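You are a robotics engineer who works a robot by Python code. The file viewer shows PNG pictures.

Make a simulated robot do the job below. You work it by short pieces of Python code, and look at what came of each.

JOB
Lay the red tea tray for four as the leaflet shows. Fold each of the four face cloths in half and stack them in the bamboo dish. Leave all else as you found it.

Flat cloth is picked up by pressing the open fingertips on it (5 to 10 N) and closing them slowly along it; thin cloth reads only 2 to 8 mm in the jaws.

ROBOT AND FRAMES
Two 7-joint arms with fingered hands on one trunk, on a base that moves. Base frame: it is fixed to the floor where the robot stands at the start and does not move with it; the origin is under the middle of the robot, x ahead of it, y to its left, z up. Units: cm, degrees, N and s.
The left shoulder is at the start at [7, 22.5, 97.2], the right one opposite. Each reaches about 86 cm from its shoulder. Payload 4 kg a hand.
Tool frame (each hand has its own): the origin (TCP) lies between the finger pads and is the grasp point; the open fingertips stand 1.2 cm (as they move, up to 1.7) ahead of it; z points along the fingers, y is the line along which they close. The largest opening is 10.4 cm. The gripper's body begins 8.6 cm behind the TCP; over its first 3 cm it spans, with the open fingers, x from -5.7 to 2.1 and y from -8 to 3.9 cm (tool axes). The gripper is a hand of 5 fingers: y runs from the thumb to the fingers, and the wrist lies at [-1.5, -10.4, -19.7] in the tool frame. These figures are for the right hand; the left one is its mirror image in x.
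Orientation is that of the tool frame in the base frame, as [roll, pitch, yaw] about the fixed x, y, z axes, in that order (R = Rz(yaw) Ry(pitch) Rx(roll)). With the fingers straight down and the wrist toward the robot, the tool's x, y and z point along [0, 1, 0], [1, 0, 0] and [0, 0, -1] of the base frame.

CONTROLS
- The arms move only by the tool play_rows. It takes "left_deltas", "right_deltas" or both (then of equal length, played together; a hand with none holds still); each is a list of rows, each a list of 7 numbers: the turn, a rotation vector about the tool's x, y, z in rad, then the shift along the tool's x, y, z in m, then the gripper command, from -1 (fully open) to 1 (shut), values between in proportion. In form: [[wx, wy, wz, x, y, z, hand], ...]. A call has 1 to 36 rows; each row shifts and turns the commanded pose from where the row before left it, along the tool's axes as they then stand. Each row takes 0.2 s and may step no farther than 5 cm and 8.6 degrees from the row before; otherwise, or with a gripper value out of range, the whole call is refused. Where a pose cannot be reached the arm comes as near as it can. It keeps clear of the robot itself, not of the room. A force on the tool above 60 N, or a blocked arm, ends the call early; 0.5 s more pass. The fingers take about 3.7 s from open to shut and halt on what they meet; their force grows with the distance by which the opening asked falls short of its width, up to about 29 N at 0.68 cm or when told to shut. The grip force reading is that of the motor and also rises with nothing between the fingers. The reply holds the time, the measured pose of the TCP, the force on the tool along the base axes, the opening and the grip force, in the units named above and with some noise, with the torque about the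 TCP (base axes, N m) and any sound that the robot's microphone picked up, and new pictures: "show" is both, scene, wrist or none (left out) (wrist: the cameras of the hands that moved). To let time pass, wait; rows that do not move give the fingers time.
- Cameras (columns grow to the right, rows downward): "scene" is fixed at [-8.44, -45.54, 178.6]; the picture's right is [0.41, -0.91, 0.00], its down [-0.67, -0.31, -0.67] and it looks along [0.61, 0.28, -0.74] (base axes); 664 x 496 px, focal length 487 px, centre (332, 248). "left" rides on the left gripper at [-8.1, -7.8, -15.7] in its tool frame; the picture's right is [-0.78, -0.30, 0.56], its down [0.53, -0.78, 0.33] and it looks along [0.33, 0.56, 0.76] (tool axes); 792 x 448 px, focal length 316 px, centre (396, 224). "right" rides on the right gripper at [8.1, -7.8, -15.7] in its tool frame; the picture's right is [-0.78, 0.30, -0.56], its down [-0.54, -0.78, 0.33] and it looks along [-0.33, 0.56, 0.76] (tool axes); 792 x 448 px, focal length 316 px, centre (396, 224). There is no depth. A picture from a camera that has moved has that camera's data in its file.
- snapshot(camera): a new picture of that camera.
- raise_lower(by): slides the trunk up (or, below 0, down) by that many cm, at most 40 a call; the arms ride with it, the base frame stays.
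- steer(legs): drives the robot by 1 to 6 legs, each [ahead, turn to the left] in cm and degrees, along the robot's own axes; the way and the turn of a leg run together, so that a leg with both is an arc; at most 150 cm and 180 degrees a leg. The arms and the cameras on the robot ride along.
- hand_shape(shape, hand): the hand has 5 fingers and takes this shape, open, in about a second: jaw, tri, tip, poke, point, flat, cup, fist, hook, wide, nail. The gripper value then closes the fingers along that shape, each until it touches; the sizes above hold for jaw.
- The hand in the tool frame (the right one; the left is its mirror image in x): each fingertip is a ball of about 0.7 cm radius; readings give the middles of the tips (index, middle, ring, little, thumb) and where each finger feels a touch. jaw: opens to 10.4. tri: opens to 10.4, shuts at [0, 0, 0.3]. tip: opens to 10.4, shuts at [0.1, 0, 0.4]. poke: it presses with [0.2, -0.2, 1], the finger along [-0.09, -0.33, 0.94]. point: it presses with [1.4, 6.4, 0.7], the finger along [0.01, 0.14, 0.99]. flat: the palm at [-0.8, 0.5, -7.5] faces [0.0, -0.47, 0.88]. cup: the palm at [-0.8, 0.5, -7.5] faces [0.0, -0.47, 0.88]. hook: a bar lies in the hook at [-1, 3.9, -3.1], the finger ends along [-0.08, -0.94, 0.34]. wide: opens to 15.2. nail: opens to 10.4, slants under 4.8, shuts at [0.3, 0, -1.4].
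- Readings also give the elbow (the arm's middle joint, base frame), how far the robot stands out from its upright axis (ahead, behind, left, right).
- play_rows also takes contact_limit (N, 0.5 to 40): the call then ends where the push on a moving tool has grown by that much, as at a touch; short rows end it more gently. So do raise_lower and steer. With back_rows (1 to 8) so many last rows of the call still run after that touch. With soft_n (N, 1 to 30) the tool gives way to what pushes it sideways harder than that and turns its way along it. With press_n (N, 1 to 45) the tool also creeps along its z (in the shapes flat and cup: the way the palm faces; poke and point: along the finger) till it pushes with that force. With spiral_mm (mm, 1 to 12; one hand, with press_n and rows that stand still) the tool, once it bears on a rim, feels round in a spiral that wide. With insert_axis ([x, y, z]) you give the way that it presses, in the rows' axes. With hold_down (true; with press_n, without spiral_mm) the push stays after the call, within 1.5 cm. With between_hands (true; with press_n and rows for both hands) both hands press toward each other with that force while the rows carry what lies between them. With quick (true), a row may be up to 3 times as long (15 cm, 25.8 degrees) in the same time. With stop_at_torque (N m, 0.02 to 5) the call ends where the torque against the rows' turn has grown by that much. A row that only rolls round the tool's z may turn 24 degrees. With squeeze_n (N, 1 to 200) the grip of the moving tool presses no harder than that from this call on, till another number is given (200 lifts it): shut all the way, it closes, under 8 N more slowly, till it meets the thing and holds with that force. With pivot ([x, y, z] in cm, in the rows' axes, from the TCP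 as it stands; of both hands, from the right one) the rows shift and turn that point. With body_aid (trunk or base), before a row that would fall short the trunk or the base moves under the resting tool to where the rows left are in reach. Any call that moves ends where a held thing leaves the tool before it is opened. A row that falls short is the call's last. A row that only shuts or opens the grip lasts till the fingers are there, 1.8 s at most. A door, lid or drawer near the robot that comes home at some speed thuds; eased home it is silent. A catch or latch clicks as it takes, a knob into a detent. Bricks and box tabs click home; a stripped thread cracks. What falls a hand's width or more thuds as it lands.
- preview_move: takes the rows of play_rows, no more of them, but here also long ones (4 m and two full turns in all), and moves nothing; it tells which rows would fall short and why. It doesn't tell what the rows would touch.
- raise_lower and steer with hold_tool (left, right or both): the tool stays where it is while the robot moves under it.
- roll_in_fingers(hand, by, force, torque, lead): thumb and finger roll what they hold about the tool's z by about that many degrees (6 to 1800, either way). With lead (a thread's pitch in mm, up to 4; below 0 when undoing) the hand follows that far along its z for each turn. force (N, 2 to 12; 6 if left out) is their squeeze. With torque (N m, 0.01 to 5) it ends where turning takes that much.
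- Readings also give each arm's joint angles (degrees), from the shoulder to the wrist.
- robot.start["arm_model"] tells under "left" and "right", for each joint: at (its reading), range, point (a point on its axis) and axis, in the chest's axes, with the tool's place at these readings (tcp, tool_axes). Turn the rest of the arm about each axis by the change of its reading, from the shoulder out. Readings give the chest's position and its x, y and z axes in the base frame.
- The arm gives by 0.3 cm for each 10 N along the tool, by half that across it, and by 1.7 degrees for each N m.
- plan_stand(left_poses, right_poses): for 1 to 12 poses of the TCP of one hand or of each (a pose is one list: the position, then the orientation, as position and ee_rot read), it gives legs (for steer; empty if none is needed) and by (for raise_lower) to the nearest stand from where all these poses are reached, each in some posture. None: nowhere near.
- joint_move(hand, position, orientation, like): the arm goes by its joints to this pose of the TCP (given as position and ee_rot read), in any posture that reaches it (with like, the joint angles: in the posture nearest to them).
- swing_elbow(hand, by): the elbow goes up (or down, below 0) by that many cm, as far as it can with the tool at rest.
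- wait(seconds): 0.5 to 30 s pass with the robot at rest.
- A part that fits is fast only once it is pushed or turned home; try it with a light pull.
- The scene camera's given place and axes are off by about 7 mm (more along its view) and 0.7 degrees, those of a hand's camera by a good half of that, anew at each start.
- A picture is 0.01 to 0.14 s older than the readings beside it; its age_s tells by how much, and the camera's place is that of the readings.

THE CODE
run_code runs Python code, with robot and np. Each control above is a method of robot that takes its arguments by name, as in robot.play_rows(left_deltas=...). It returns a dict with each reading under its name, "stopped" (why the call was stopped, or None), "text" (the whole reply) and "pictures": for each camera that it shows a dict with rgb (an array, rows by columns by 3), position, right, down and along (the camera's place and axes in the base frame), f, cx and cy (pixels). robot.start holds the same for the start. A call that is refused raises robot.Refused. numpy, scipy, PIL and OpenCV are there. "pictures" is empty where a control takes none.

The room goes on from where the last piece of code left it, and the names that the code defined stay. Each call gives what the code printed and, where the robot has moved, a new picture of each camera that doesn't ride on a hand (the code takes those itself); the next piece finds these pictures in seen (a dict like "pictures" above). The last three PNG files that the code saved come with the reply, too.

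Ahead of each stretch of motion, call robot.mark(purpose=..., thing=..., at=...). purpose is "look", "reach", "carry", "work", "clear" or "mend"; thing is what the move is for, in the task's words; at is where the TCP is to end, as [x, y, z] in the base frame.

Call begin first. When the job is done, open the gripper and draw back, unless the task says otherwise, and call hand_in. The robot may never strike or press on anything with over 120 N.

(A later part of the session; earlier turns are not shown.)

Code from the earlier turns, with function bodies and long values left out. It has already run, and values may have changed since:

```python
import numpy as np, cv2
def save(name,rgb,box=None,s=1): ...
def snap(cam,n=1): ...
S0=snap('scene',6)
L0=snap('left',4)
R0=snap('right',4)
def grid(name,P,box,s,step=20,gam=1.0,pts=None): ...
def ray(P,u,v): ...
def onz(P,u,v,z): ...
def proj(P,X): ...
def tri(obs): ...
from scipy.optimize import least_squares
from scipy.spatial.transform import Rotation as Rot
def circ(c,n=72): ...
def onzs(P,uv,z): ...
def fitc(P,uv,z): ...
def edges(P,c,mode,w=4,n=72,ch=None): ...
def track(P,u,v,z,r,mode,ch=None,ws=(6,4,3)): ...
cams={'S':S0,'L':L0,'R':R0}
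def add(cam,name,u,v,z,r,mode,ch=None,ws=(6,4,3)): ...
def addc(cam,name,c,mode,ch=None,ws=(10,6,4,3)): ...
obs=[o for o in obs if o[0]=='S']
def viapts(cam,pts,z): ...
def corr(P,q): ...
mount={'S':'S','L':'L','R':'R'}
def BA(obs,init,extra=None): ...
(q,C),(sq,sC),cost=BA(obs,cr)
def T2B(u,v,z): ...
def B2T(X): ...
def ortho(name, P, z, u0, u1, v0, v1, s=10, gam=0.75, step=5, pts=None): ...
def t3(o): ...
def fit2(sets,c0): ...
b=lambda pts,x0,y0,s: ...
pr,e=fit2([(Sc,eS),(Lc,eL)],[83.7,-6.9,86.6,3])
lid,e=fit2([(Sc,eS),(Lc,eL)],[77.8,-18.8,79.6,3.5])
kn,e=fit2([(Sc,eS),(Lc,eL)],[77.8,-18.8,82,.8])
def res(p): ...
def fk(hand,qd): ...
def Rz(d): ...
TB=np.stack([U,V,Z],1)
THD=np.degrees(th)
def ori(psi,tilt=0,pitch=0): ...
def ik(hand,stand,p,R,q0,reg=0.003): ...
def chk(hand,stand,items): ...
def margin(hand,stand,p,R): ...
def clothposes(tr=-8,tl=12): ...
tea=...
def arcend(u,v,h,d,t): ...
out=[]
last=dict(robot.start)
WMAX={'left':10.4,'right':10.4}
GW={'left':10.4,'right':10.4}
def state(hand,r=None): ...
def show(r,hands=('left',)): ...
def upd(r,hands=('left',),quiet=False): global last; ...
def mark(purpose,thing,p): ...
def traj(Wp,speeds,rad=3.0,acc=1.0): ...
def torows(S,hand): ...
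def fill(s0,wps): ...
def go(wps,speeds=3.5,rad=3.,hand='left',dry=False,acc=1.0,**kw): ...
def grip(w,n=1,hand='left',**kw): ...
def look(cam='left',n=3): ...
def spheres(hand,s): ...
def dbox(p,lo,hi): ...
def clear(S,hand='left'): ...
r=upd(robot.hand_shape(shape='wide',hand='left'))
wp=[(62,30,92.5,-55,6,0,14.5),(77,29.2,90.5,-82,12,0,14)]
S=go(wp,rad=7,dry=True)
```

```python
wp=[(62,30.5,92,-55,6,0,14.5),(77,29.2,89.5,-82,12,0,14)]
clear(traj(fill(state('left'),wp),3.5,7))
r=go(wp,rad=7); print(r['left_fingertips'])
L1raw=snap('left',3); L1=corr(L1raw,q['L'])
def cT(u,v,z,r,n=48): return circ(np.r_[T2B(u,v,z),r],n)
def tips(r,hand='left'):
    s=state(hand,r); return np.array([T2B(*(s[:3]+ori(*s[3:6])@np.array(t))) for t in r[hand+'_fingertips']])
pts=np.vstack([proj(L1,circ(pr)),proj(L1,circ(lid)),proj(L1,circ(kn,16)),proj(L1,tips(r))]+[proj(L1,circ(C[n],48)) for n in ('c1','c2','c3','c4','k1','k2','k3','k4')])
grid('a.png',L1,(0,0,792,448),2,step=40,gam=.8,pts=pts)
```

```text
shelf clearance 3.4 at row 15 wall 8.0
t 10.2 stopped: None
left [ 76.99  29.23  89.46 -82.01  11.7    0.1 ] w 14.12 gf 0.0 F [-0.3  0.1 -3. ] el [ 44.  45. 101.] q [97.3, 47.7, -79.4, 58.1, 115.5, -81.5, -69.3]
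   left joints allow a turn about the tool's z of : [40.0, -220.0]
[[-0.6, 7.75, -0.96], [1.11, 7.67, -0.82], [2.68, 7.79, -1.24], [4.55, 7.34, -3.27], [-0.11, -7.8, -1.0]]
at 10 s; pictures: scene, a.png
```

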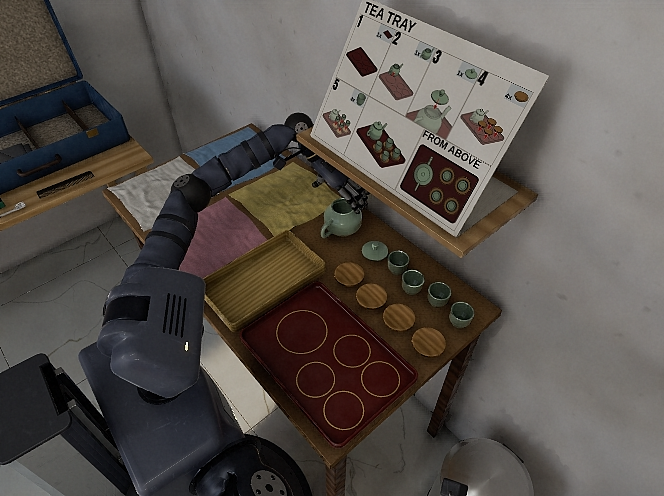

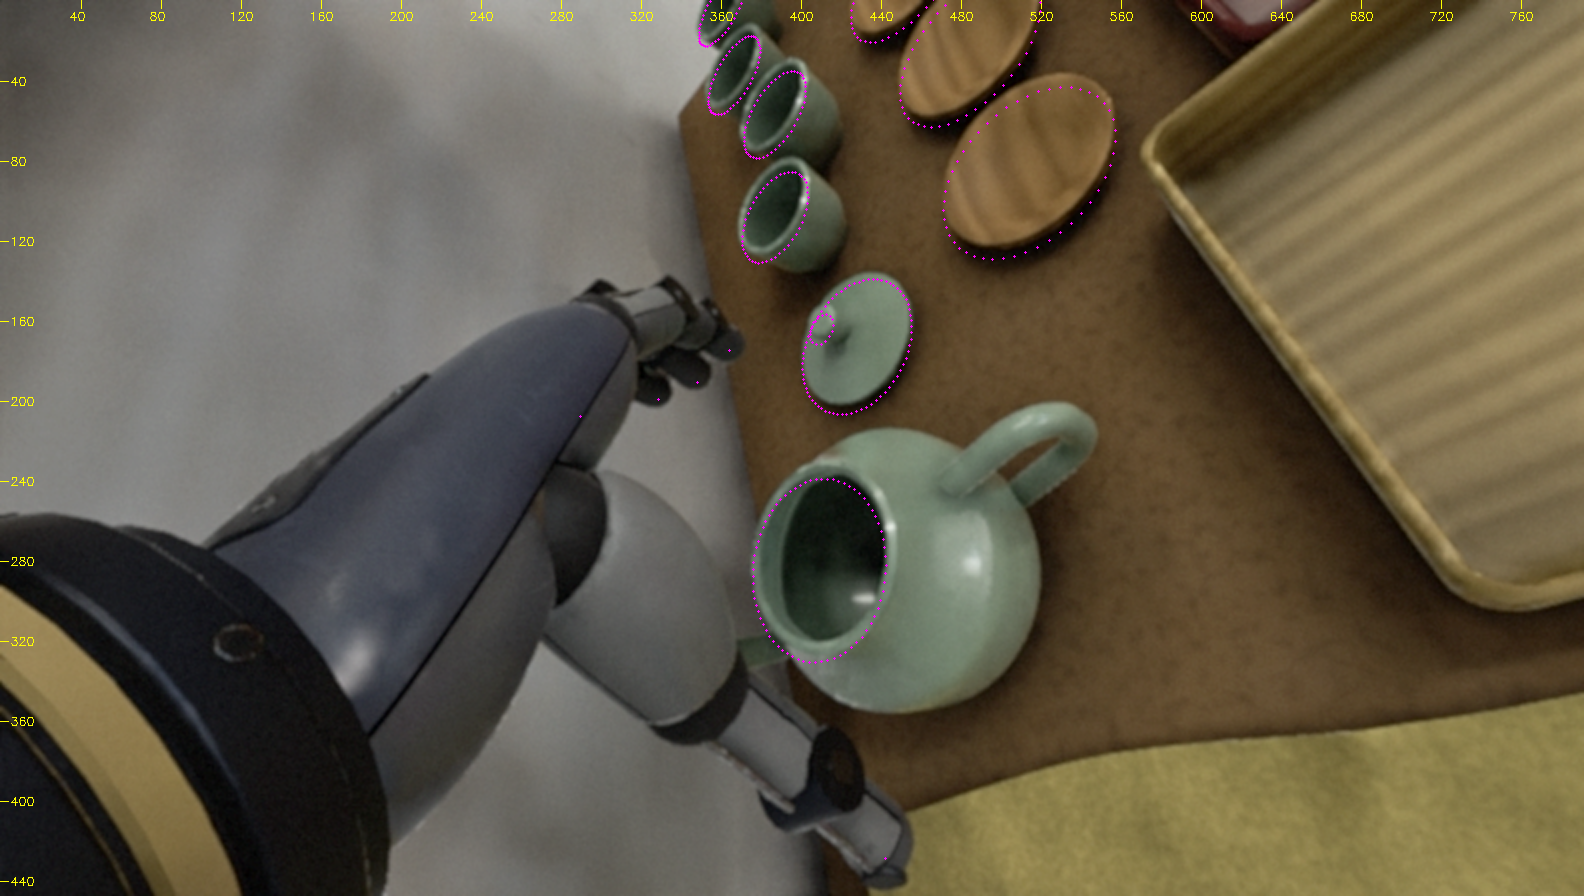

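```python
cams['L1']=L1raw; mount['L1']='L'
h2=lambda pts: np.array(pts)/2-.5
addc('L1','k1',viapts('L1',h2([(1060,72),(1113,115),(1065,208),(990,246),(945,195),(985,110)]),79.3),'fall',[1,.5,0],(4,3,3))
addc('L1','c1',viapts('L1',h2([(790,161),(808,190),(785,240),(757,256),(741,228),(760,182)]),82.5),'peak',None,(2.5,2.5))
addc('L1','c2',viapts('L1',h2([(795,62),(806,85),(785,130),(755,151),(744,130),(765,85)]),82.5),'peak',None,(2.5,2.5))
addc('L1','lid',viapts('L1',h2([(875,272),(911,320),(890,375),(840,404),(803,360),(830,298)]),79.3),'fall',None,(3,3))
addc('L','lid',lid,'fall',None,(4,3)); addc('S','lid',lid-[.6,.3,0,0],'fall',None,(3,2))
obs.append(('L1','pot',h2([(828,466),(868,480),(889,530),(884,590),(860,630),(820,651),(780,635),(757,580),(762,525),(790,482)])))
obs.append(('S','pot',b([(380,235),(440,248),(480,280),(492,320),(470,365),(420,390),(370,395),(310,375),(272,335),(275,290),(320,250)],305,175,10)))
obs.append(('L','pot',b([(235,240),(285,255),(308,310),(295,385),(250,445),(190,482),(140,490),(95,470),(75,410),(95,335),(150,272)],370,90,6)))
C['lid']=lid; C['pot']=pr
(q,C),(sq,sC),cost=BA(obs,C)
def report():
    print(cost)
    for k in q: print(k,q[k].round(2),sq[k].round(2))
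    for n in C: print(n,B2T(C[n][:3]).round(2),C[n][3].round(2),sC[n].round(2))
report()
Sc=corr(S0,q['S']);Lc=corr(L0,q['L']);Rc=corr(R0,q['R']);L1=corr(L1raw,q['L'])
print('handle root',t3([(Sc,*b((270,452),305,175,10)),(Lc,*b((255,578),370,90,6)),(L1,*h2((953,487)))]))
print('handle out',t3([(Sc,*b((178,560),305,175,10)),(Lc,*b((285,760),370,90,6)),(L1,*h2((1058,414)))]))
print('spout',t3([(Sc,*b((570,155),305,175,10)),(Lc,*b((160,80),370,90,6))]))
print('corner',t3([(Sc,501,309.5),(Rc,428,131),(L1,339,58)]))
grid('a.png',L1,(340,0,620,370),3,gam=.8,pts=np.vstack([e for c,n,e in obs if c=='L1']))
```

```text
L1 k1 [ 66.49 -16.87  79.3    4.04] 120
L1 c1 [ 74.31 -27.69  82.5    2.73] 109
L1 c2 [ 69.42 -33.39  82.5    2.72] 119
L1 lid [ 77.55 -19.53  79.3    3.7 ] 120
L lid [ 78.74 -19.05  79.26   3.68] 120
S lid [ 77.49 -19.21  79.26   3.61] 120
51.31395961600798
S [ 0.01 -0.13  0.38  0.13 -0.06  0.12] [0.25 0.24 0.35 0.1  0.12 0.13]
L [ 0.    0.57  0.1  -0.11  0.31  0.02] [0.14 0.09 0.17 0.12 0.09 0.14]
R [ 0.22 -0.   -0.07 -0.02 -0.26  0.19] [0.15 0.16 0.19 0.11 0.09 0.13]
c1 [78.92  7.1  82.73] 2.64 [0.04 0.06 0.23 0.01]
c2 [76.92  0.12 82.73] 2.64 [0.06 0.08 0.23 0.01]
c3 [78.94 -6.84 82.73] 2.64 [0.09 0.1  0.23 0.01]
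c4 [ 78.35 -14.37  82.73] 2.64 [0.11 0.12 0.23 0.01]
k1 [67.61 13.56 79.73] 3.91 [0.04 0.04 0.23 0.01]
k2 [67.    4.62 79.73] 3.91 [0.05 0.06 0.23 0.01]
k3 [67.62 -4.35 79.73] 3.91 [0.07 0.08 0.23 0.01]
k4 [ 67.84 -13.71  79.73] 3.91 [0.1  0.11 0.23 0.01]
lid [78.69 15.3  79.28] 3.64 [0.04 0.05 0.24 0.02]
pot [78.64 28.45 86.52] 3.18 [0.06 0.05 0.23 0.02]
r1 [53.09 -3.37 78.89] 4.2 [0.09 0.08 0.23 0.01]
r2 [ 53.08 -12.73  78.89] 4.2 [0.1  0.1  0.23 0.01]
r3 [42.13 -3.37 78.89] 4.2 [0.11 0.1  0.23 0.01]
r4 [ 42.12 -12.73  78.89] 4.2 [0.12 0.11 0.23 0.01]
rP [47.61  8.39 78.89] 5.99 [0.08 0.07 0.23 0.02]
handle root (array([73.9, 27.8, 84.6]), [array([-0.1,  0.5]), array([-0.7,  0.4]), array([-2.1,  0.2])])
handle out (array([69.9, 27. , 83.9]), [array([-0.4, -0.2]), array([ 0.9, -0.8]), array([0.6, 0. ])])
spout (array([86.6, 29.3, 87.1]), [array([0.1, 0.2]), array([-0.4, -0.1])])
corner (array([ 89.3, -19. ,  78. ]), [array([-0.2,  0.2]), array([0., 0.]), array([-0.4,  0.1])])
at 10 s; pictures: a.png
```

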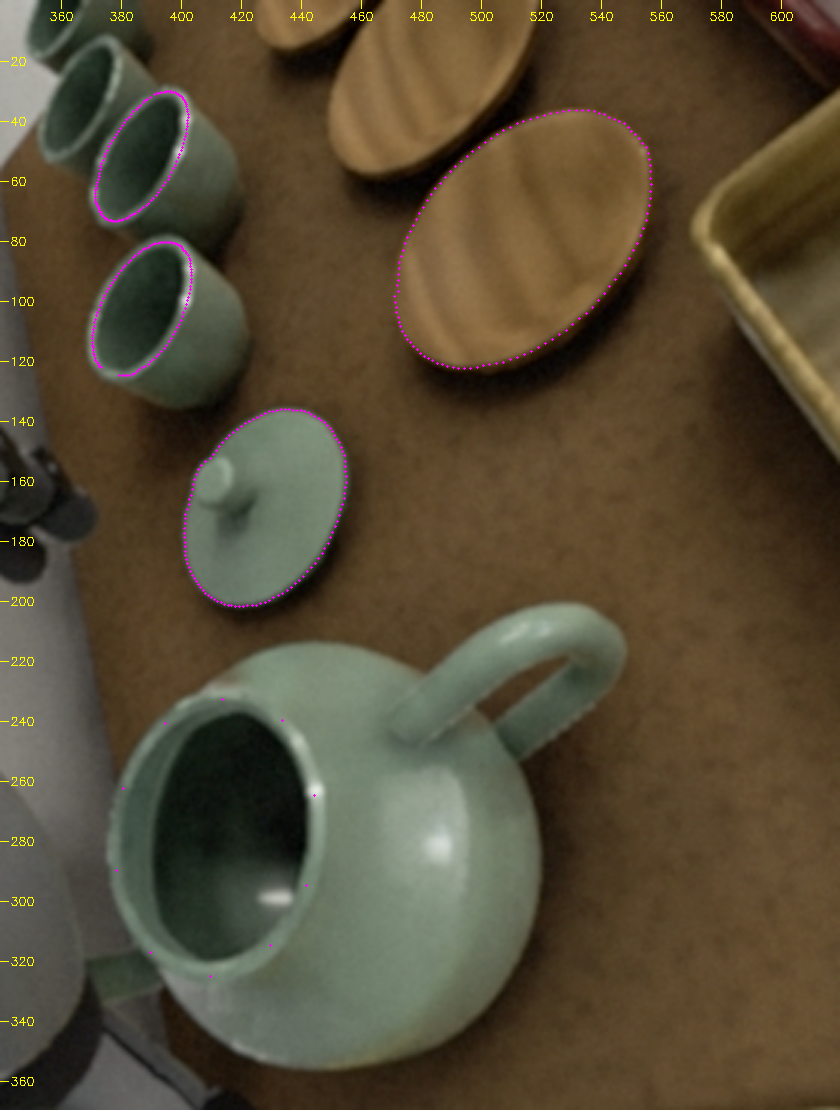

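```python
r=go([(78.0,28.45,86,-82.2,12,0,13.6),(78.25,28.4,81.9,-82.2,12,0,13.0)],speeds=[2.5,1.8],rad=2)
r=grip(0,1,squeeze_n=20); print(r['left_fingertips'])
L2=look(); grid('a.png',L2,(0,0,792,448),1.5,step=40,gam=.8,pts=np.vstack([proj(L2,circ(C['pot'])),proj(L2,tips(r))]))
```

```text
t 12.1 stopped: None
left [ 78.31  28.4   81.95 -81.81  12.1   -0.3 ] w 13.04 gf 0.1 F [-0.2 -1.7 -0.8] el [44. 45. 97.] q [88.5, 47.2, -78.2, 58.6, 114.1, -74.2, -72.8]
   left joints allow a turn about the tool's z of : [40.0, -230.0]
t 14.0 stopped: None
left [ 78.3   28.26  82.11 -82.01  12.1   -0.2 ] w 9.89 gf 19.7 F [ 1.4 -3.9  2. ] el [44. 45. 97.] q [88.7, 47.1, -78.2, 58.7, 114.0, -74.3, -72.6]
   left_mean force : [-0.73, -1.98, -0.35]
   left_touch : [[-0.67, 4.92, -1.37], [0.98, 5.34, 0.43], [2.74, 5.0, -0.11], None, [0.07, -4.91, -1.69]]
   right_mean force : [-0.21, 0.36, 0.91]
   left joints allow a turn about the tool's z of : [40.0, -230.0]
[[-0.67, 5.97, 0.25], [1.06, 5.79, 0.29], [2.8, 5.44, -0.04], [4.31, 5.1, -1.58], [0.01, -5.88, 0.23]]
at 14 s; pictures: scene, a.png
```

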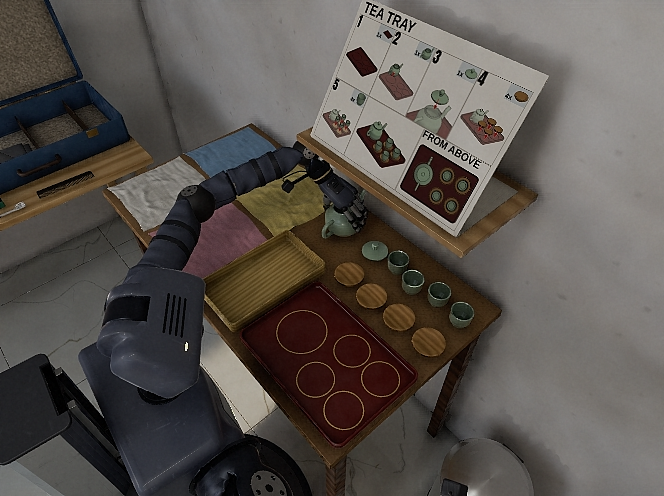

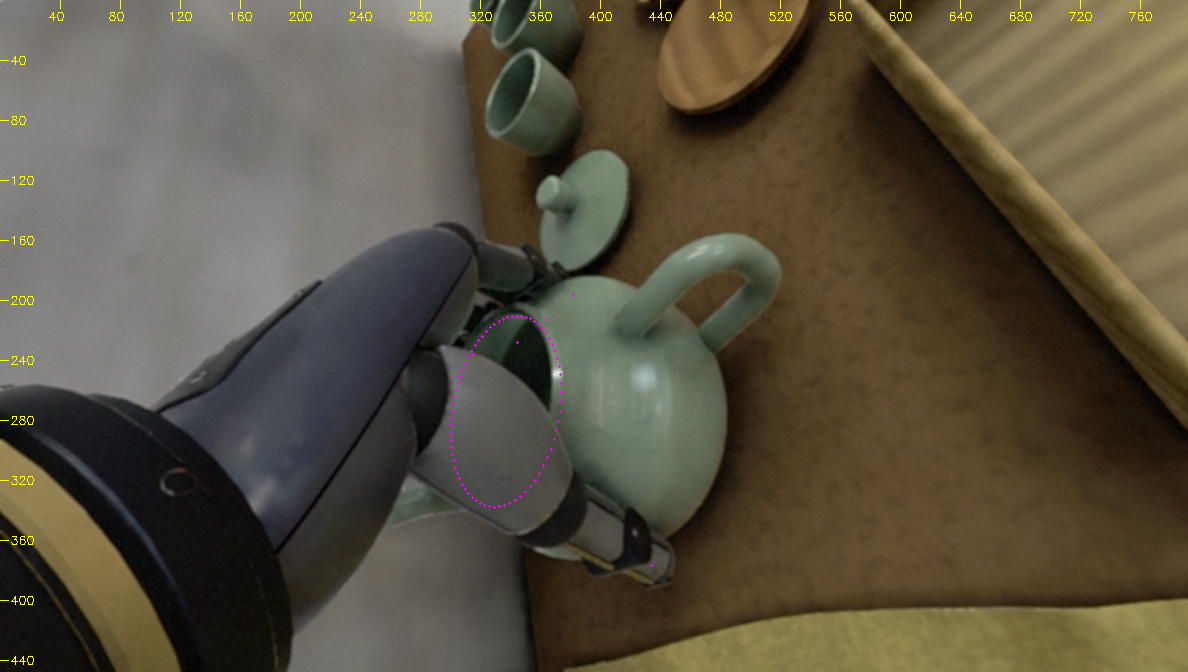

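```python
mark('carry','teapot',(47.3,8.4,82.7))
r=go([(78.3,28.3,85),(76,27.8,87.3)],speeds=[1.0,1.6],rad=1.5,acc=.6); print(r['left_fingertips'])
L3=look(); 
s2=np.array([78.3,28.26,82.11,-82.01,12.1,-.2]); s3=state('left')
def carried(X,sa,sb): 
    Xt=B2T(X); return ((Xt-sa[:3])@ori(*sa[3:6])@ori(*sb[3:6]).T+sb[:3])@TB.T
grid('a.png',L3,(0,0,792,448),1.5,step=40,gam=.8,pts=np.vstack([proj(L3,carried(circ(C['pot']),s2,s3)),proj(L3,tips(r))]))
```

```text
t 15.8 stopped: None
left [ 76.    27.93  87.06 -81.81  12.    -0.3 ] w 10.14 gf 19.6 F [ 0.2 -0.5 -5.2] el [43. 46. 99.] q [92.9, 50.4, -77.5, 65.6, 113.8, -77.1, -66.3]
   left_touch : [[-0.74, 4.78, -1.07], [0.89, 5.12, 0.42], [2.59, 4.8, -0.04], None, [0.02, -5.17, -0.75]]
   left joints allow a turn about the tool's z of : [60.0, -240.0]
[[-0.69, 5.75, 0.28], [1.13, 5.57, 0.45], [2.79, 5.32, 0.04], [4.26, 5.02, -1.5], [0.0, -6.09, 0.09]]
at 16 s; pictures: scene, a.png
```

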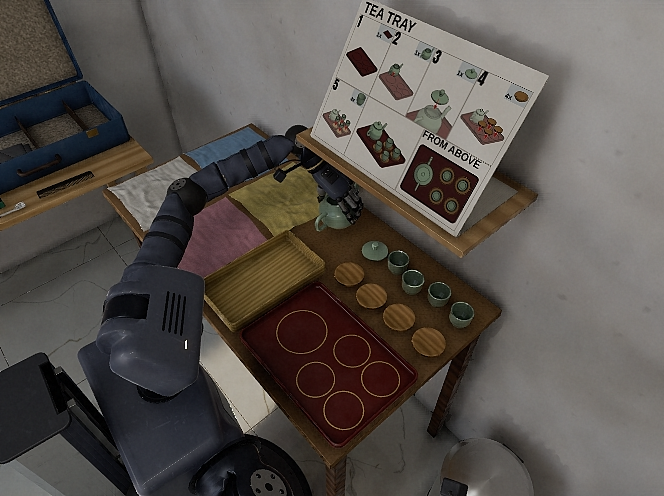

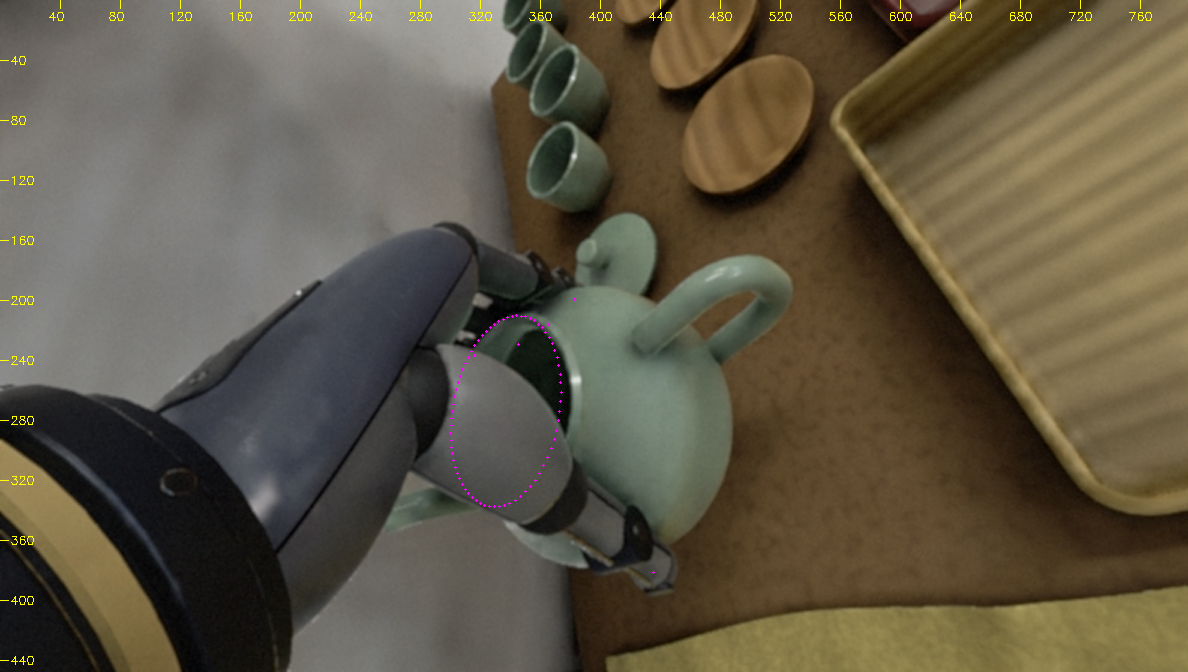

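```python
L3b=look(); S3=look('scene',3)
print(np.abs(L3b['rgb'].astype(float)-L3['rgb'])[160:380,340:540].mean())
grid('a.png',L2,(250,140,550,400),4,gam=.8); grid('b.png',L3b,(250,140,550,400),4,gam=.8)
grid('c.png',S3,(290,160,390,260),8,step=10,gam=.8)
```

```text
1.3312954545454545
at 16 s; pictures: a.png, b.png, c.png
```

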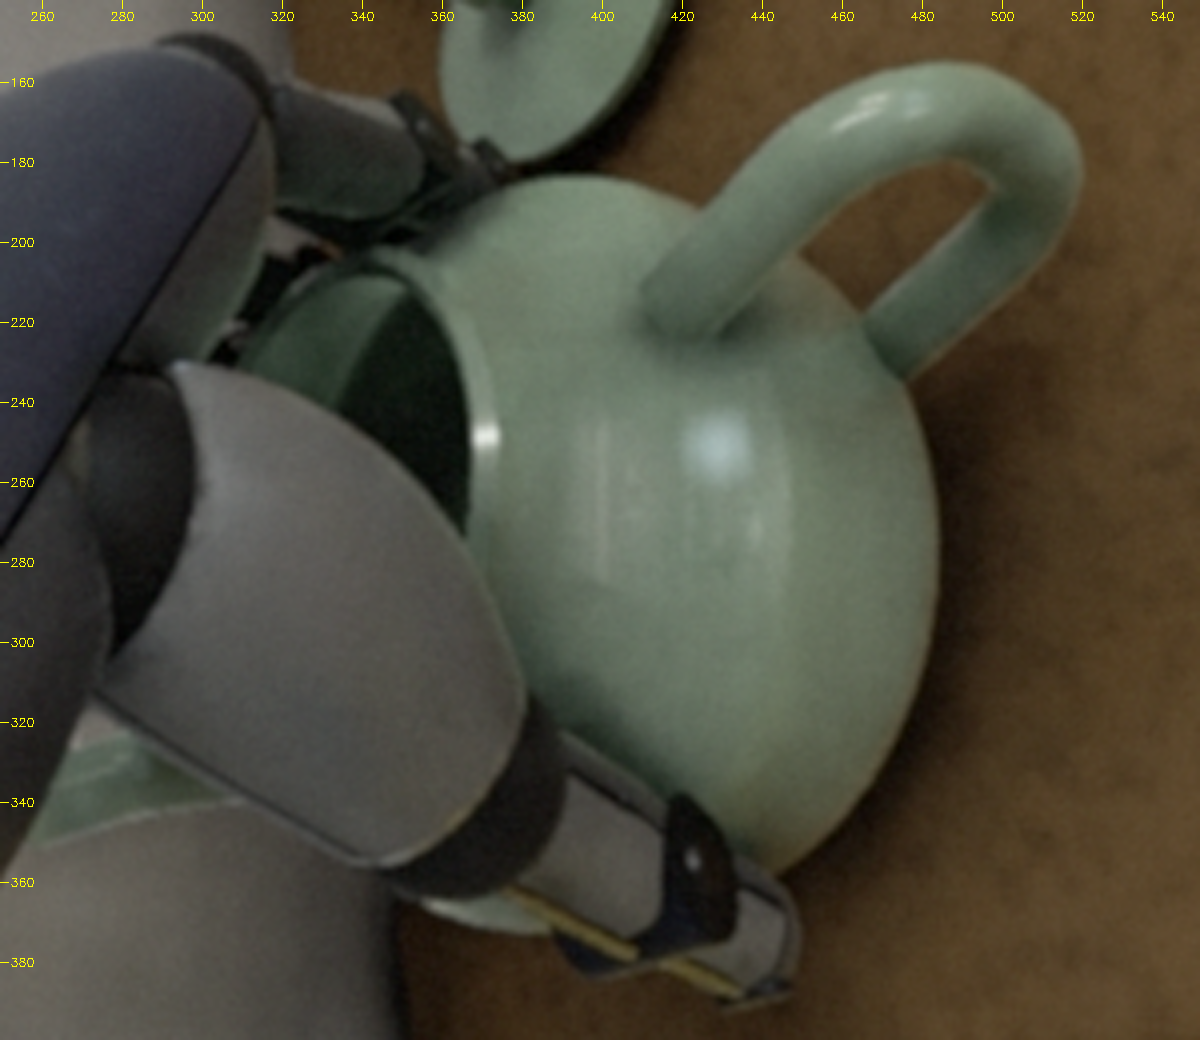

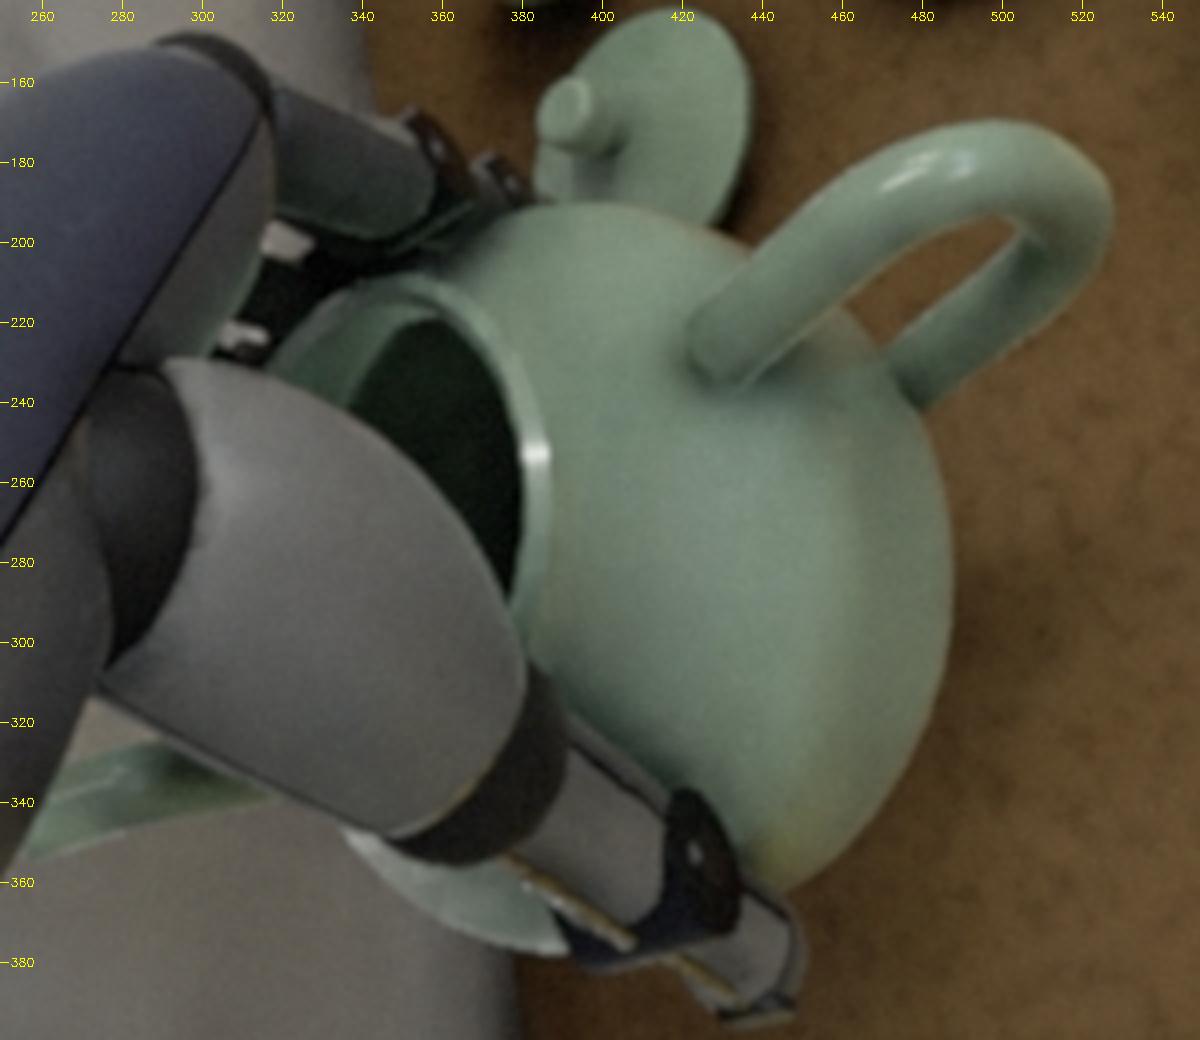

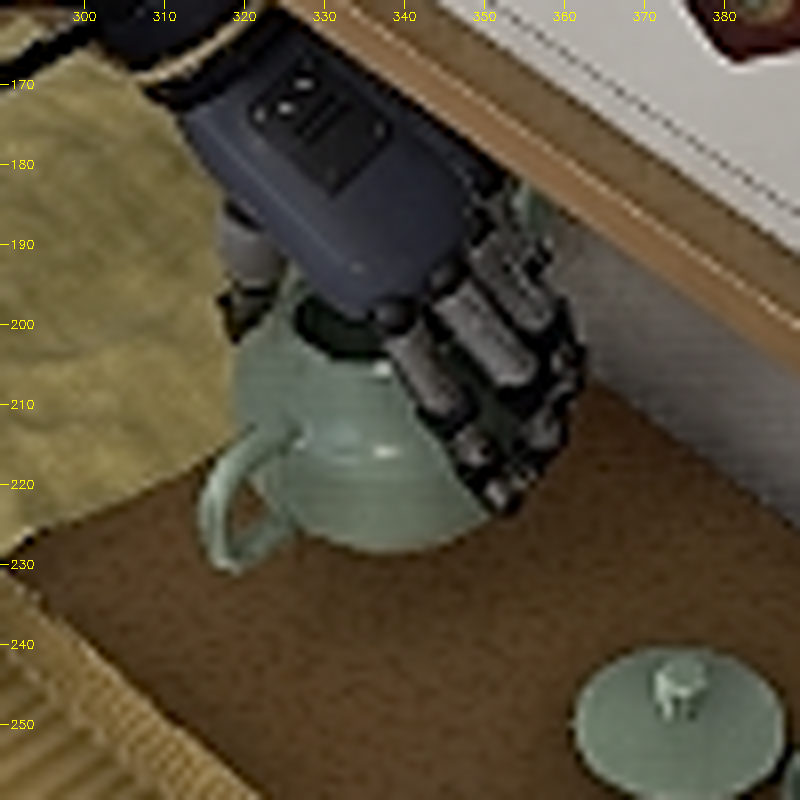

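```python
from scipy.interpolate import splprep, splev
pc=C['pot'][:3].copy(); az=np.radians(THD+7.8); nrm=np.array([-np.sin(az),np.cos(az),0])
def onpl(P,uv,p0,n): d=ray(P,*uv); return P['position']+d*((p0-P['position'])@n)/(d@n)
hp=np.array([onpl(L1,uv,pc,nrm) for uv in b([(410,722),(470,672),(530,632),(580,627),(603,660),(570,700),(520,740)],340,0,3)])
print(B2T(hp).round(1))
tck,_=splprep(hp.T,s=0,k=3); H=np.array(splev(np.linspace(-.05,1.05,300),tck)).T
rim=circ(C['pot'],600); bc=pc*[1,1,0]+[0,0,82.4]
def dcurve(P,X,uv):
    p=proj(P,X); return np.min(np.linalg.norm(p[None]-uv[:,None],axis=2),1)
def potfit(base,data):
    def tf(X,x): return base((X-bc)@Rot.from_rotvec(TB@np.radians(x[3:6])).as_matrix().T+bc+TB@x[:3])
    def res(x):
        r=[]
        for P,kind,uv in data:
            if kind=='h': r.append(dcurve(P,tf(H,x),uv))
            if kind=='r': r.append(dcurve(P,tf(rim,x),uv))
            if kind=='s':
                c=tf(bc[None],x)[0]
                for a in uv:
                    d=ray(P,*a); o=c-P['position']; r.append([(np.linalg.norm(o-d*(o@d))-5.2)*P['f']/np.linalg.norm(o)*.4])
        return np.r_[np.concatenate(r),x[:3]*.5,x[3:]*.1]
    s=least_squares(res,np.zeros(6)+.01,diff_step=None,x_scale=[1,1,1,5,5,5]); return s.x.round(2),np.sqrt(np.mean(s.fun**2)).round(2)
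B4=lambda p: b(p,250,140,4)
print(potfit(lambda X:X,[(L2,'h',B4([(690,290),(770,195),(860,122),(950,110),(1030,165),(985,260),(900,335)])),(L2,'r',B4([(300,300),(380,262),(440,295),(475,380),(486,440),(482,520)])),(L2,'s',B4([(560,174),(660,190),(850,310),(925,430),(940,560),(905,710),(820,835),(500,930)]))]))
dpot=potfit(lambda X:carried(X,s2,s3),[(L3b,'h',B4([(735,335),(820,245),(905,178),(995,165),(1065,215),(1015,295),(925,370)])),(L3b,'r',B4([(320,320),(400,282),(470,315),(520,390),(538,455),(533,570)])),(L3b,'s',B4([(590,201),(700,222),(875,345),(935,450),(953,580),(915,740),(830,858),(500,948),(400,900)])),
 (S3,'h',b([(280,435),(235,460),(210,505),(228,555),(270,535)],290,160,8)),(S3,'r',b([(292,330),(320,356),(382,368)],290,160,8)),(S3,'s',b([(234,390),(310,535),(390,552),(470,528)],290,160,8))])
print(dpot)
```

```text
[[73.6 27.8 84.9]
 [71.8 27.5 85.1]
 [70.4 27.3 85. ]
 [69.8 27.2 83.8]
 [70.1 27.3 81.7]
 [71.4 27.5 80.9]
 [73.  27.7 80.6]]
(array([ 0.16, -0.62, -0.36, -1.78,  2.45, -1.75]), np.float64(1.5))
(array([ 0.21, -0.19, -0.46, -3.2 , -2.99, -1.53]), np.float64(1.33))
at 16 s; pictures: none, as the robot has not moved
```

```python
wp=[(63.5,26,90,-85,10,1),(47.2,8.3,89,-89.5,8.5,1.5),(47.2,8.3,84.8,-89.5,8.5,1.5)]
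S=go(wp,speeds=[2.6,2.8,1.8],rad=[5,3.5],acc=.7,dry=True); clear(S)
r=go(wp,speeds=[2.6,2.8,1.8],rad=[5,3.5],acc=.7)
L4=look(); S4=look('scene')
grid('a.png',L4,(0,0,792,448),1.5,step=40,gam=.8,pts=np.vstack([proj(L4,circ(C[n])) for n in ('rP','r1','r2','r3','r4')]))
grid('b.png',S4,(240,260,380,400),6,gam=.8)
```

```text
18 every row is in reach
left fingertips at the last pose, as now bent (base frame): [[43.4, -16.9, 84.1], [45.1, -17.5, 84.3], [46.7, -17.9, 84.9], [47.9, -18.2, 86.7], [48.8, -6.4, 84.7]]
shelf clearance 2.4 at row 5 wall 9.0
t 19.7 stopped: None
left [ 47.14   8.41  84.64 -89.61   9.1    1.6 ] w 10.19 gf 21.1 F [ 2.1  1.2 -4.3] el [ 40.  49. 100.] q [98.2, 56.8, -82.5, 134.8, 99.0, -60.8, -8.1]
   left_touch : [[-0.6, 4.83, -1.14], [0.98, 5.02, 0.39], [2.78, 4.82, 0.1], None, [0.03, -5.21, -0.72]]
   left joints allow a turn about the tool's z of : [190.0, -20.0]
at 20 s; pictures: scene, a.png, b.png
```

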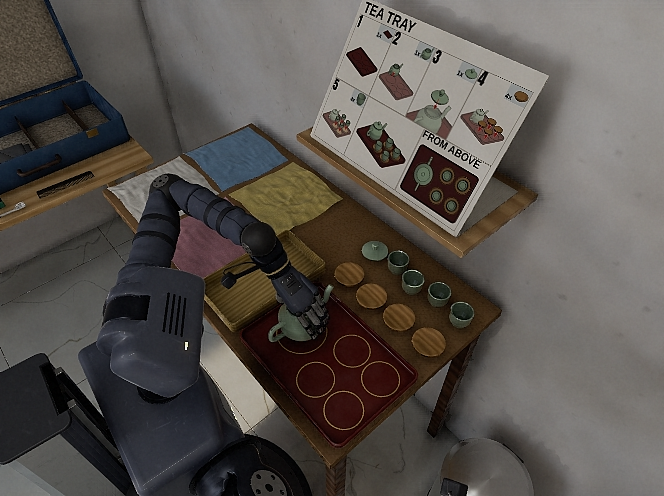

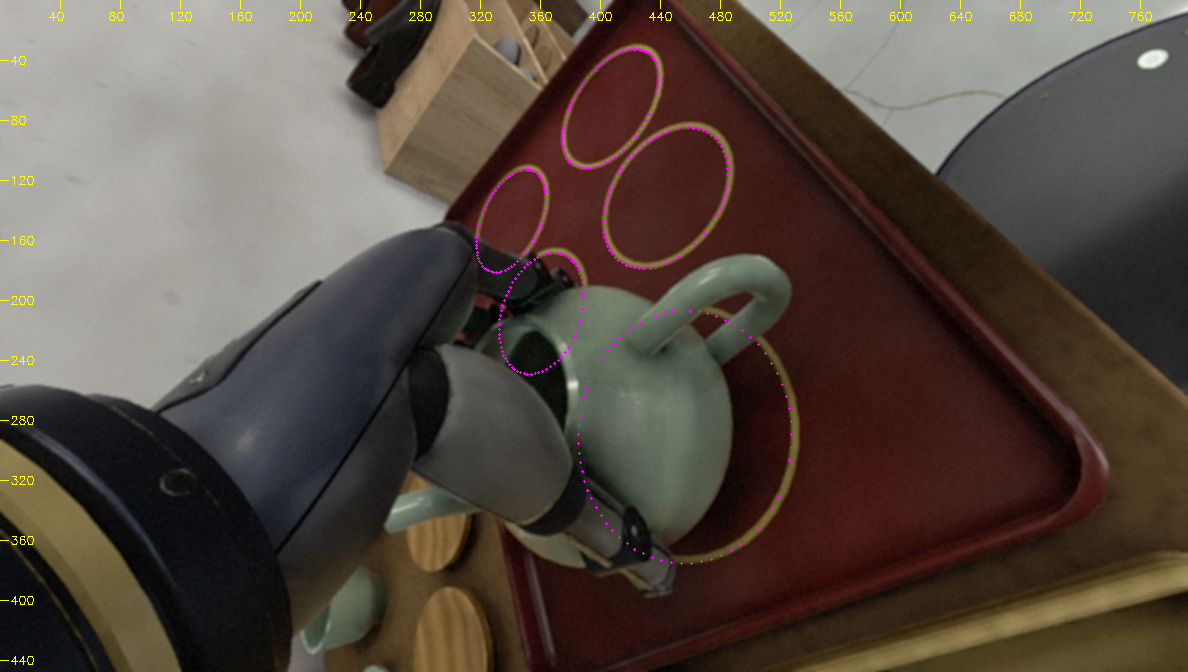

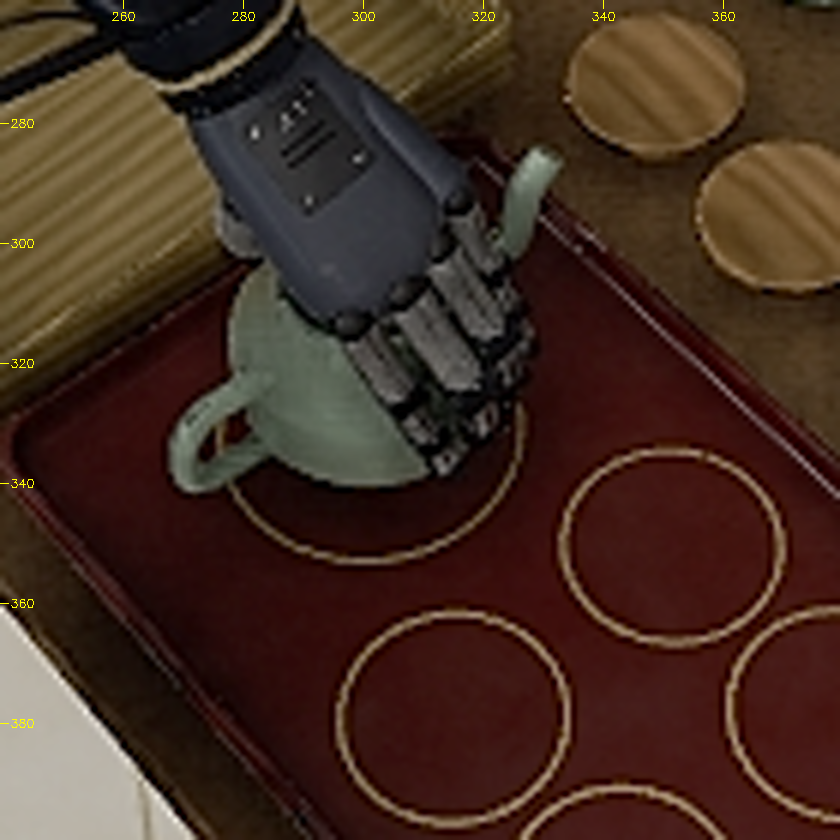

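```python
s4=state('left')
print('spout',B2T(onz(S4,329.9,285.9,89.1)).round(2),'handle',B2T(onz(S4,269.5,334,85.3)).round(2))
print('spout at start',B2T(onz(Sc,361.5,190,87.1)).round(2),'handle',B2T(onz(Sc,322.3,230.5,83.3)).round(2))
cams['L4']=snap('left',3); mount['L4']='L'
for n in ('r3','r4'): addc('L4',n,C[n],'peak',None,(5,4))
(q,C),(sq,sC),cost=BA(obs,C); report()
```

```text
spout [56.47  8.13 89.1 ] handle [39.41  8.98 85.3 ]
spout at start [86.7  29.43 87.1 ] handle [70.29 27.35 83.3 ]
L4 r3 [ 36.21 -21.12  78.89   4.25] 120
L4 r4 [ 32.27 -29.78  78.89   4.26] 120
56.13425261514245
S [-0.15 -0.01 -0.16  0.16  0.01  0.2 ] [0.2  0.22 0.17 0.09 0.1  0.08]
L [-0.03  0.69  0.03  0.04  0.4   0.06] [0.13 0.07 0.16 0.06 0.06 0.06]
R [ 0.19  0.22 -0.22 -0.08 -0.2   0.27] [0.11 0.1  0.17 0.08 0.07 0.08]
c1 [78.93  7.01 82.65] 2.65 [0.03 0.04 0.22 0.01]
c2 [76.91 -0.   82.65] 2.65 [0.03 0.04 0.22 0.01]
c3 [78.91 -7.   82.65] 2.65 [0.06 0.05 0.22 0.01]
c4 [ 78.3  -14.57  82.65] 2.65 [0.06 0.06 0.22 0.01]
k1 [67.58 13.52 79.63] 3.93 [0.03 0.03 0.22 0.01]
k2 [66.96  4.54 79.63] 3.93 [0.03 0.04 0.22 0.01]
k3 [67.56 -4.47 79.63] 3.93 [0.03 0.04 0.22 0.01]
k4 [ 67.76 -13.88  79.63] 3.93 [0.05 0.06 0.22 0.01]
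lid [78.74 15.25 79.16] 3.66 [0.03 0.04 0.22 0.01]
pot [78.74 28.48 86.41] 3.2 [0.04 0.04 0.22 0.01]
r1 [52.97 -3.45 78.75] 4.22 [0.02 0.04 0.22 0.01]
r2 [ 52.95 -12.85  78.75] 4.22 [0.03 0.05 0.22 0.01]
r3 [41.96 -3.43 78.75] 4.22 [0.02 0.04 0.22 0.01]
r4 [ 41.94 -12.84  78.75] 4.22 [0.02 0.05 0.22 0.01]
rP [47.49  8.37 78.75] 6.02 [0.02 0.03 0.22 0.01]
at 20 s; pictures: none, as the robot has not moved
```

```python
r=go([(46.8,8.35,83.9,-87.8,9,1.5),(46.8,8.35,82.2)],speeds=[.5,.35],rad=.3,contact_limit=6)
print(r['text'][:600])
```

```text
t 21.5 stopped: stopped in row 7 (left hand): the force on the tool changed by as much as was asked; the commanded pose now lies on the row's line, as far along as the tool got
left [ 46.81   8.39  83.2  -88.31   9.1    1.7 ] w 10.28 gf 19.7 F [ 1.5 -0.2 -3.1] el [ 40.  49. 100.] q [96.6, 57.1, -83.6, 136.5, 95.1, -59.8, -5.4]
   left_touch : [[-0.57, 4.82, -1.23], [0.95, 5.25, 0.42], [2.63, 4.77, 0.15], None, [0.09, -5.23, -0.59]]
   left joints allow a turn about the tool's z of : [200.0, -20.0]
   stopped in row 7 (left hand) : the force on the tool changed by as much as was asked; the commanded pose now lies on the row's line, as far along as the tool got
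time: 21.5
left_position: [46.06, -11.85, 83.2]
left_ee_rot: [-178.3, -9.1, -22.9]
left_force: [1.3, -0.8, -3.1]
left_wrist_torque: [-0.13, 0.45, 0.04]
left_width: 10.28
left_grasp_force: 19.7
left_shape: wide
left_fingertips: [[-0.61, 5.89, 0.36], [1.13, 5.57, 0.45], [2.85, 5.28, 0.07], [4.26, 5.02, -1.5], [0.05, -6.01, 0.11]]
left_touch: [[-0.57, 4.82, -1.23], [0.95, 5.25, 0.42], [2.63, 4.77, 0.15], -, [0.09, -5.23, -0.59]]
left_joint angles: [96.6, 57.1, -83.6, 136.5, 95.1, -59.8, -5.4]
left_elbow: [56.6, 27.7, 99.8]
right_position: [18.35, -62.92, 95.19]
right_ee_rot: [-179.9, -0.3, 60.9]
at 22 s; pictures: scene
```

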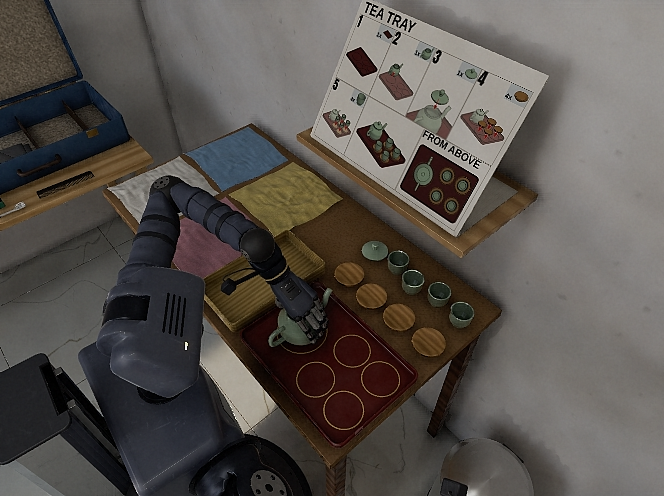

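```python
mark('clear','teapot',(47.5,8.6,91))
r=grip(13.2,1)
wp=[(46.9,8.4,91.5,-86,6,0,13.2),(62,13,90.5,-50,2,0,11.5),(70,14.7,87,-32,0,0,10.6),(77.8,15.4,86.2,-25,0,0,10.4)]
kw=dict(speeds=[2.2,3.5,3.5,3],rad=[3,4,4])
S=traj(fill(state('left'),wp),kw['speeds'],kw['rad']); clear(S); print(S[:,:4].round(1))
```

```text
t 23.3 stopped: None
left [ 46.82   8.38  83.09 -88.31   9.     1.6 ] w 13.18 gf 0.0 F [ 1.2  0.  -2.7] el [ 40.  49. 100.] q [96.4, 57.2, -83.6, 136.5, 95.0, -59.6, -5.4]
   left_mean force : [1.02, -0.59, -2.65]
   right_mean force : [0.33, -0.4, -0.68]
   left joints allow a turn about the tool's z of : [200.0, -20.0]
shelf clearance 2.3 at row 14 wall 4.5
[[ 46.8   8.4  83.1 -88.3]
 [ 46.8   8.4  83.7 -88.1]
 [ 46.8   8.4  85.3 -87.7]
 [ 46.9   8.4  87.5 -87.1]
 [ 47.    8.4  89.7 -86.2]
 [ 48.4   8.9  91.3 -82.4]
 [ 50.5   9.5  91.3 -77.5]
 [ 53.2  10.3  91.1 -71. ]
 [ 56.1  11.2  90.9 -64.1]
 [ 58.9  12.1  90.7 -57.4]
 [ 61.6  12.8  90.3 -51.1]
 [ 64.3  13.5  89.5 -44.9]
 [ 67.1  14.1  88.3 -38.6]
 [ 70.   14.6  87.3 -33.2]
 [ 73.1  15.   86.7 -29.3]
 [ 75.6  15.2  86.4 -27. ]
 [ 77.2  15.3  86.3 -25.6]
 [ 77.8  15.4  86.2 -25. ]]
at 23 s; pictures: scene
```

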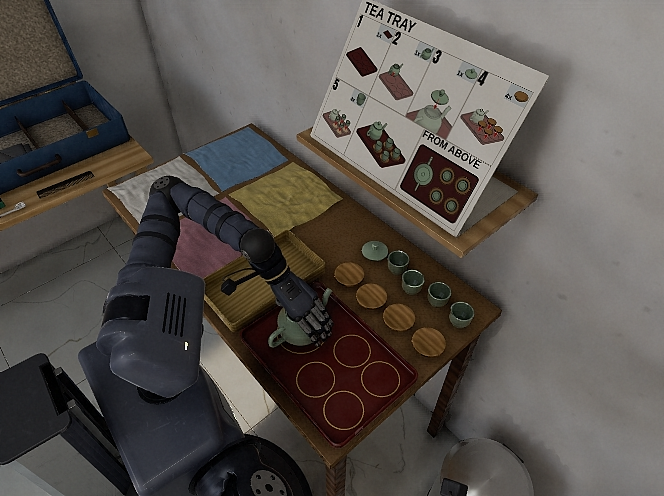

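```python
mark('reach','teapot lid',(78.7,15.3,81.4))
r=go(wp,**kw)
r=upd(robot.hand_shape(shape='tri',hand='left')); print(r['left_fingertips']); WMAX['left']=10.4; GW['left']=10.4
L5raw=snap('left',3); L5=corr(L5raw,q['L']); S5raw=snap('scene',6); S5=corr(S5raw,q['S'])
grid('a.png',L5,(200,0,792,448),2,step=40,gam=.8,pts=np.vstack([proj(L5,circ(C[n])) for n in ('lid','c1','c2','k1','k2')]+[proj(L5,tips(r))]))
grid('b.png',S5,(255,275,345,365),10,step=10,gam=.8)
```

```text
t 27.1 stopped: None
left [ 77.79  15.53  86.09 -24.71  -0.2    0.5 ] w 10.05 gf 0.1 F [ 1.4  0.2 -1.8] el [ 46.  42. 102.] q [99.4, 40.6, -89.4, 80.7, 82.8, -63.6, 22.6]
   left joints allow a turn about the tool's z of : [80.0, -130.0]
t 28.0 stopped: None
left [ 77.77  15.56  86.12 -24.61  -0.1    0.4 ] w 9.66 gf 0.1 F [ 1.4  0.1 -1.9] el [ 46.  42. 102.] q [99.4, 40.7, -89.4, 80.9, 82.7, -63.5, 22.7]
[[-0.89, 5.88, 0.27], [0.91, 5.83, 0.41], [2.52, -0.63, -5.27], [3.7, -0.88, -5.55], [-0.04, -5.93, 0.2]]
at 29 s; pictures: scene, a.png, b.png
```

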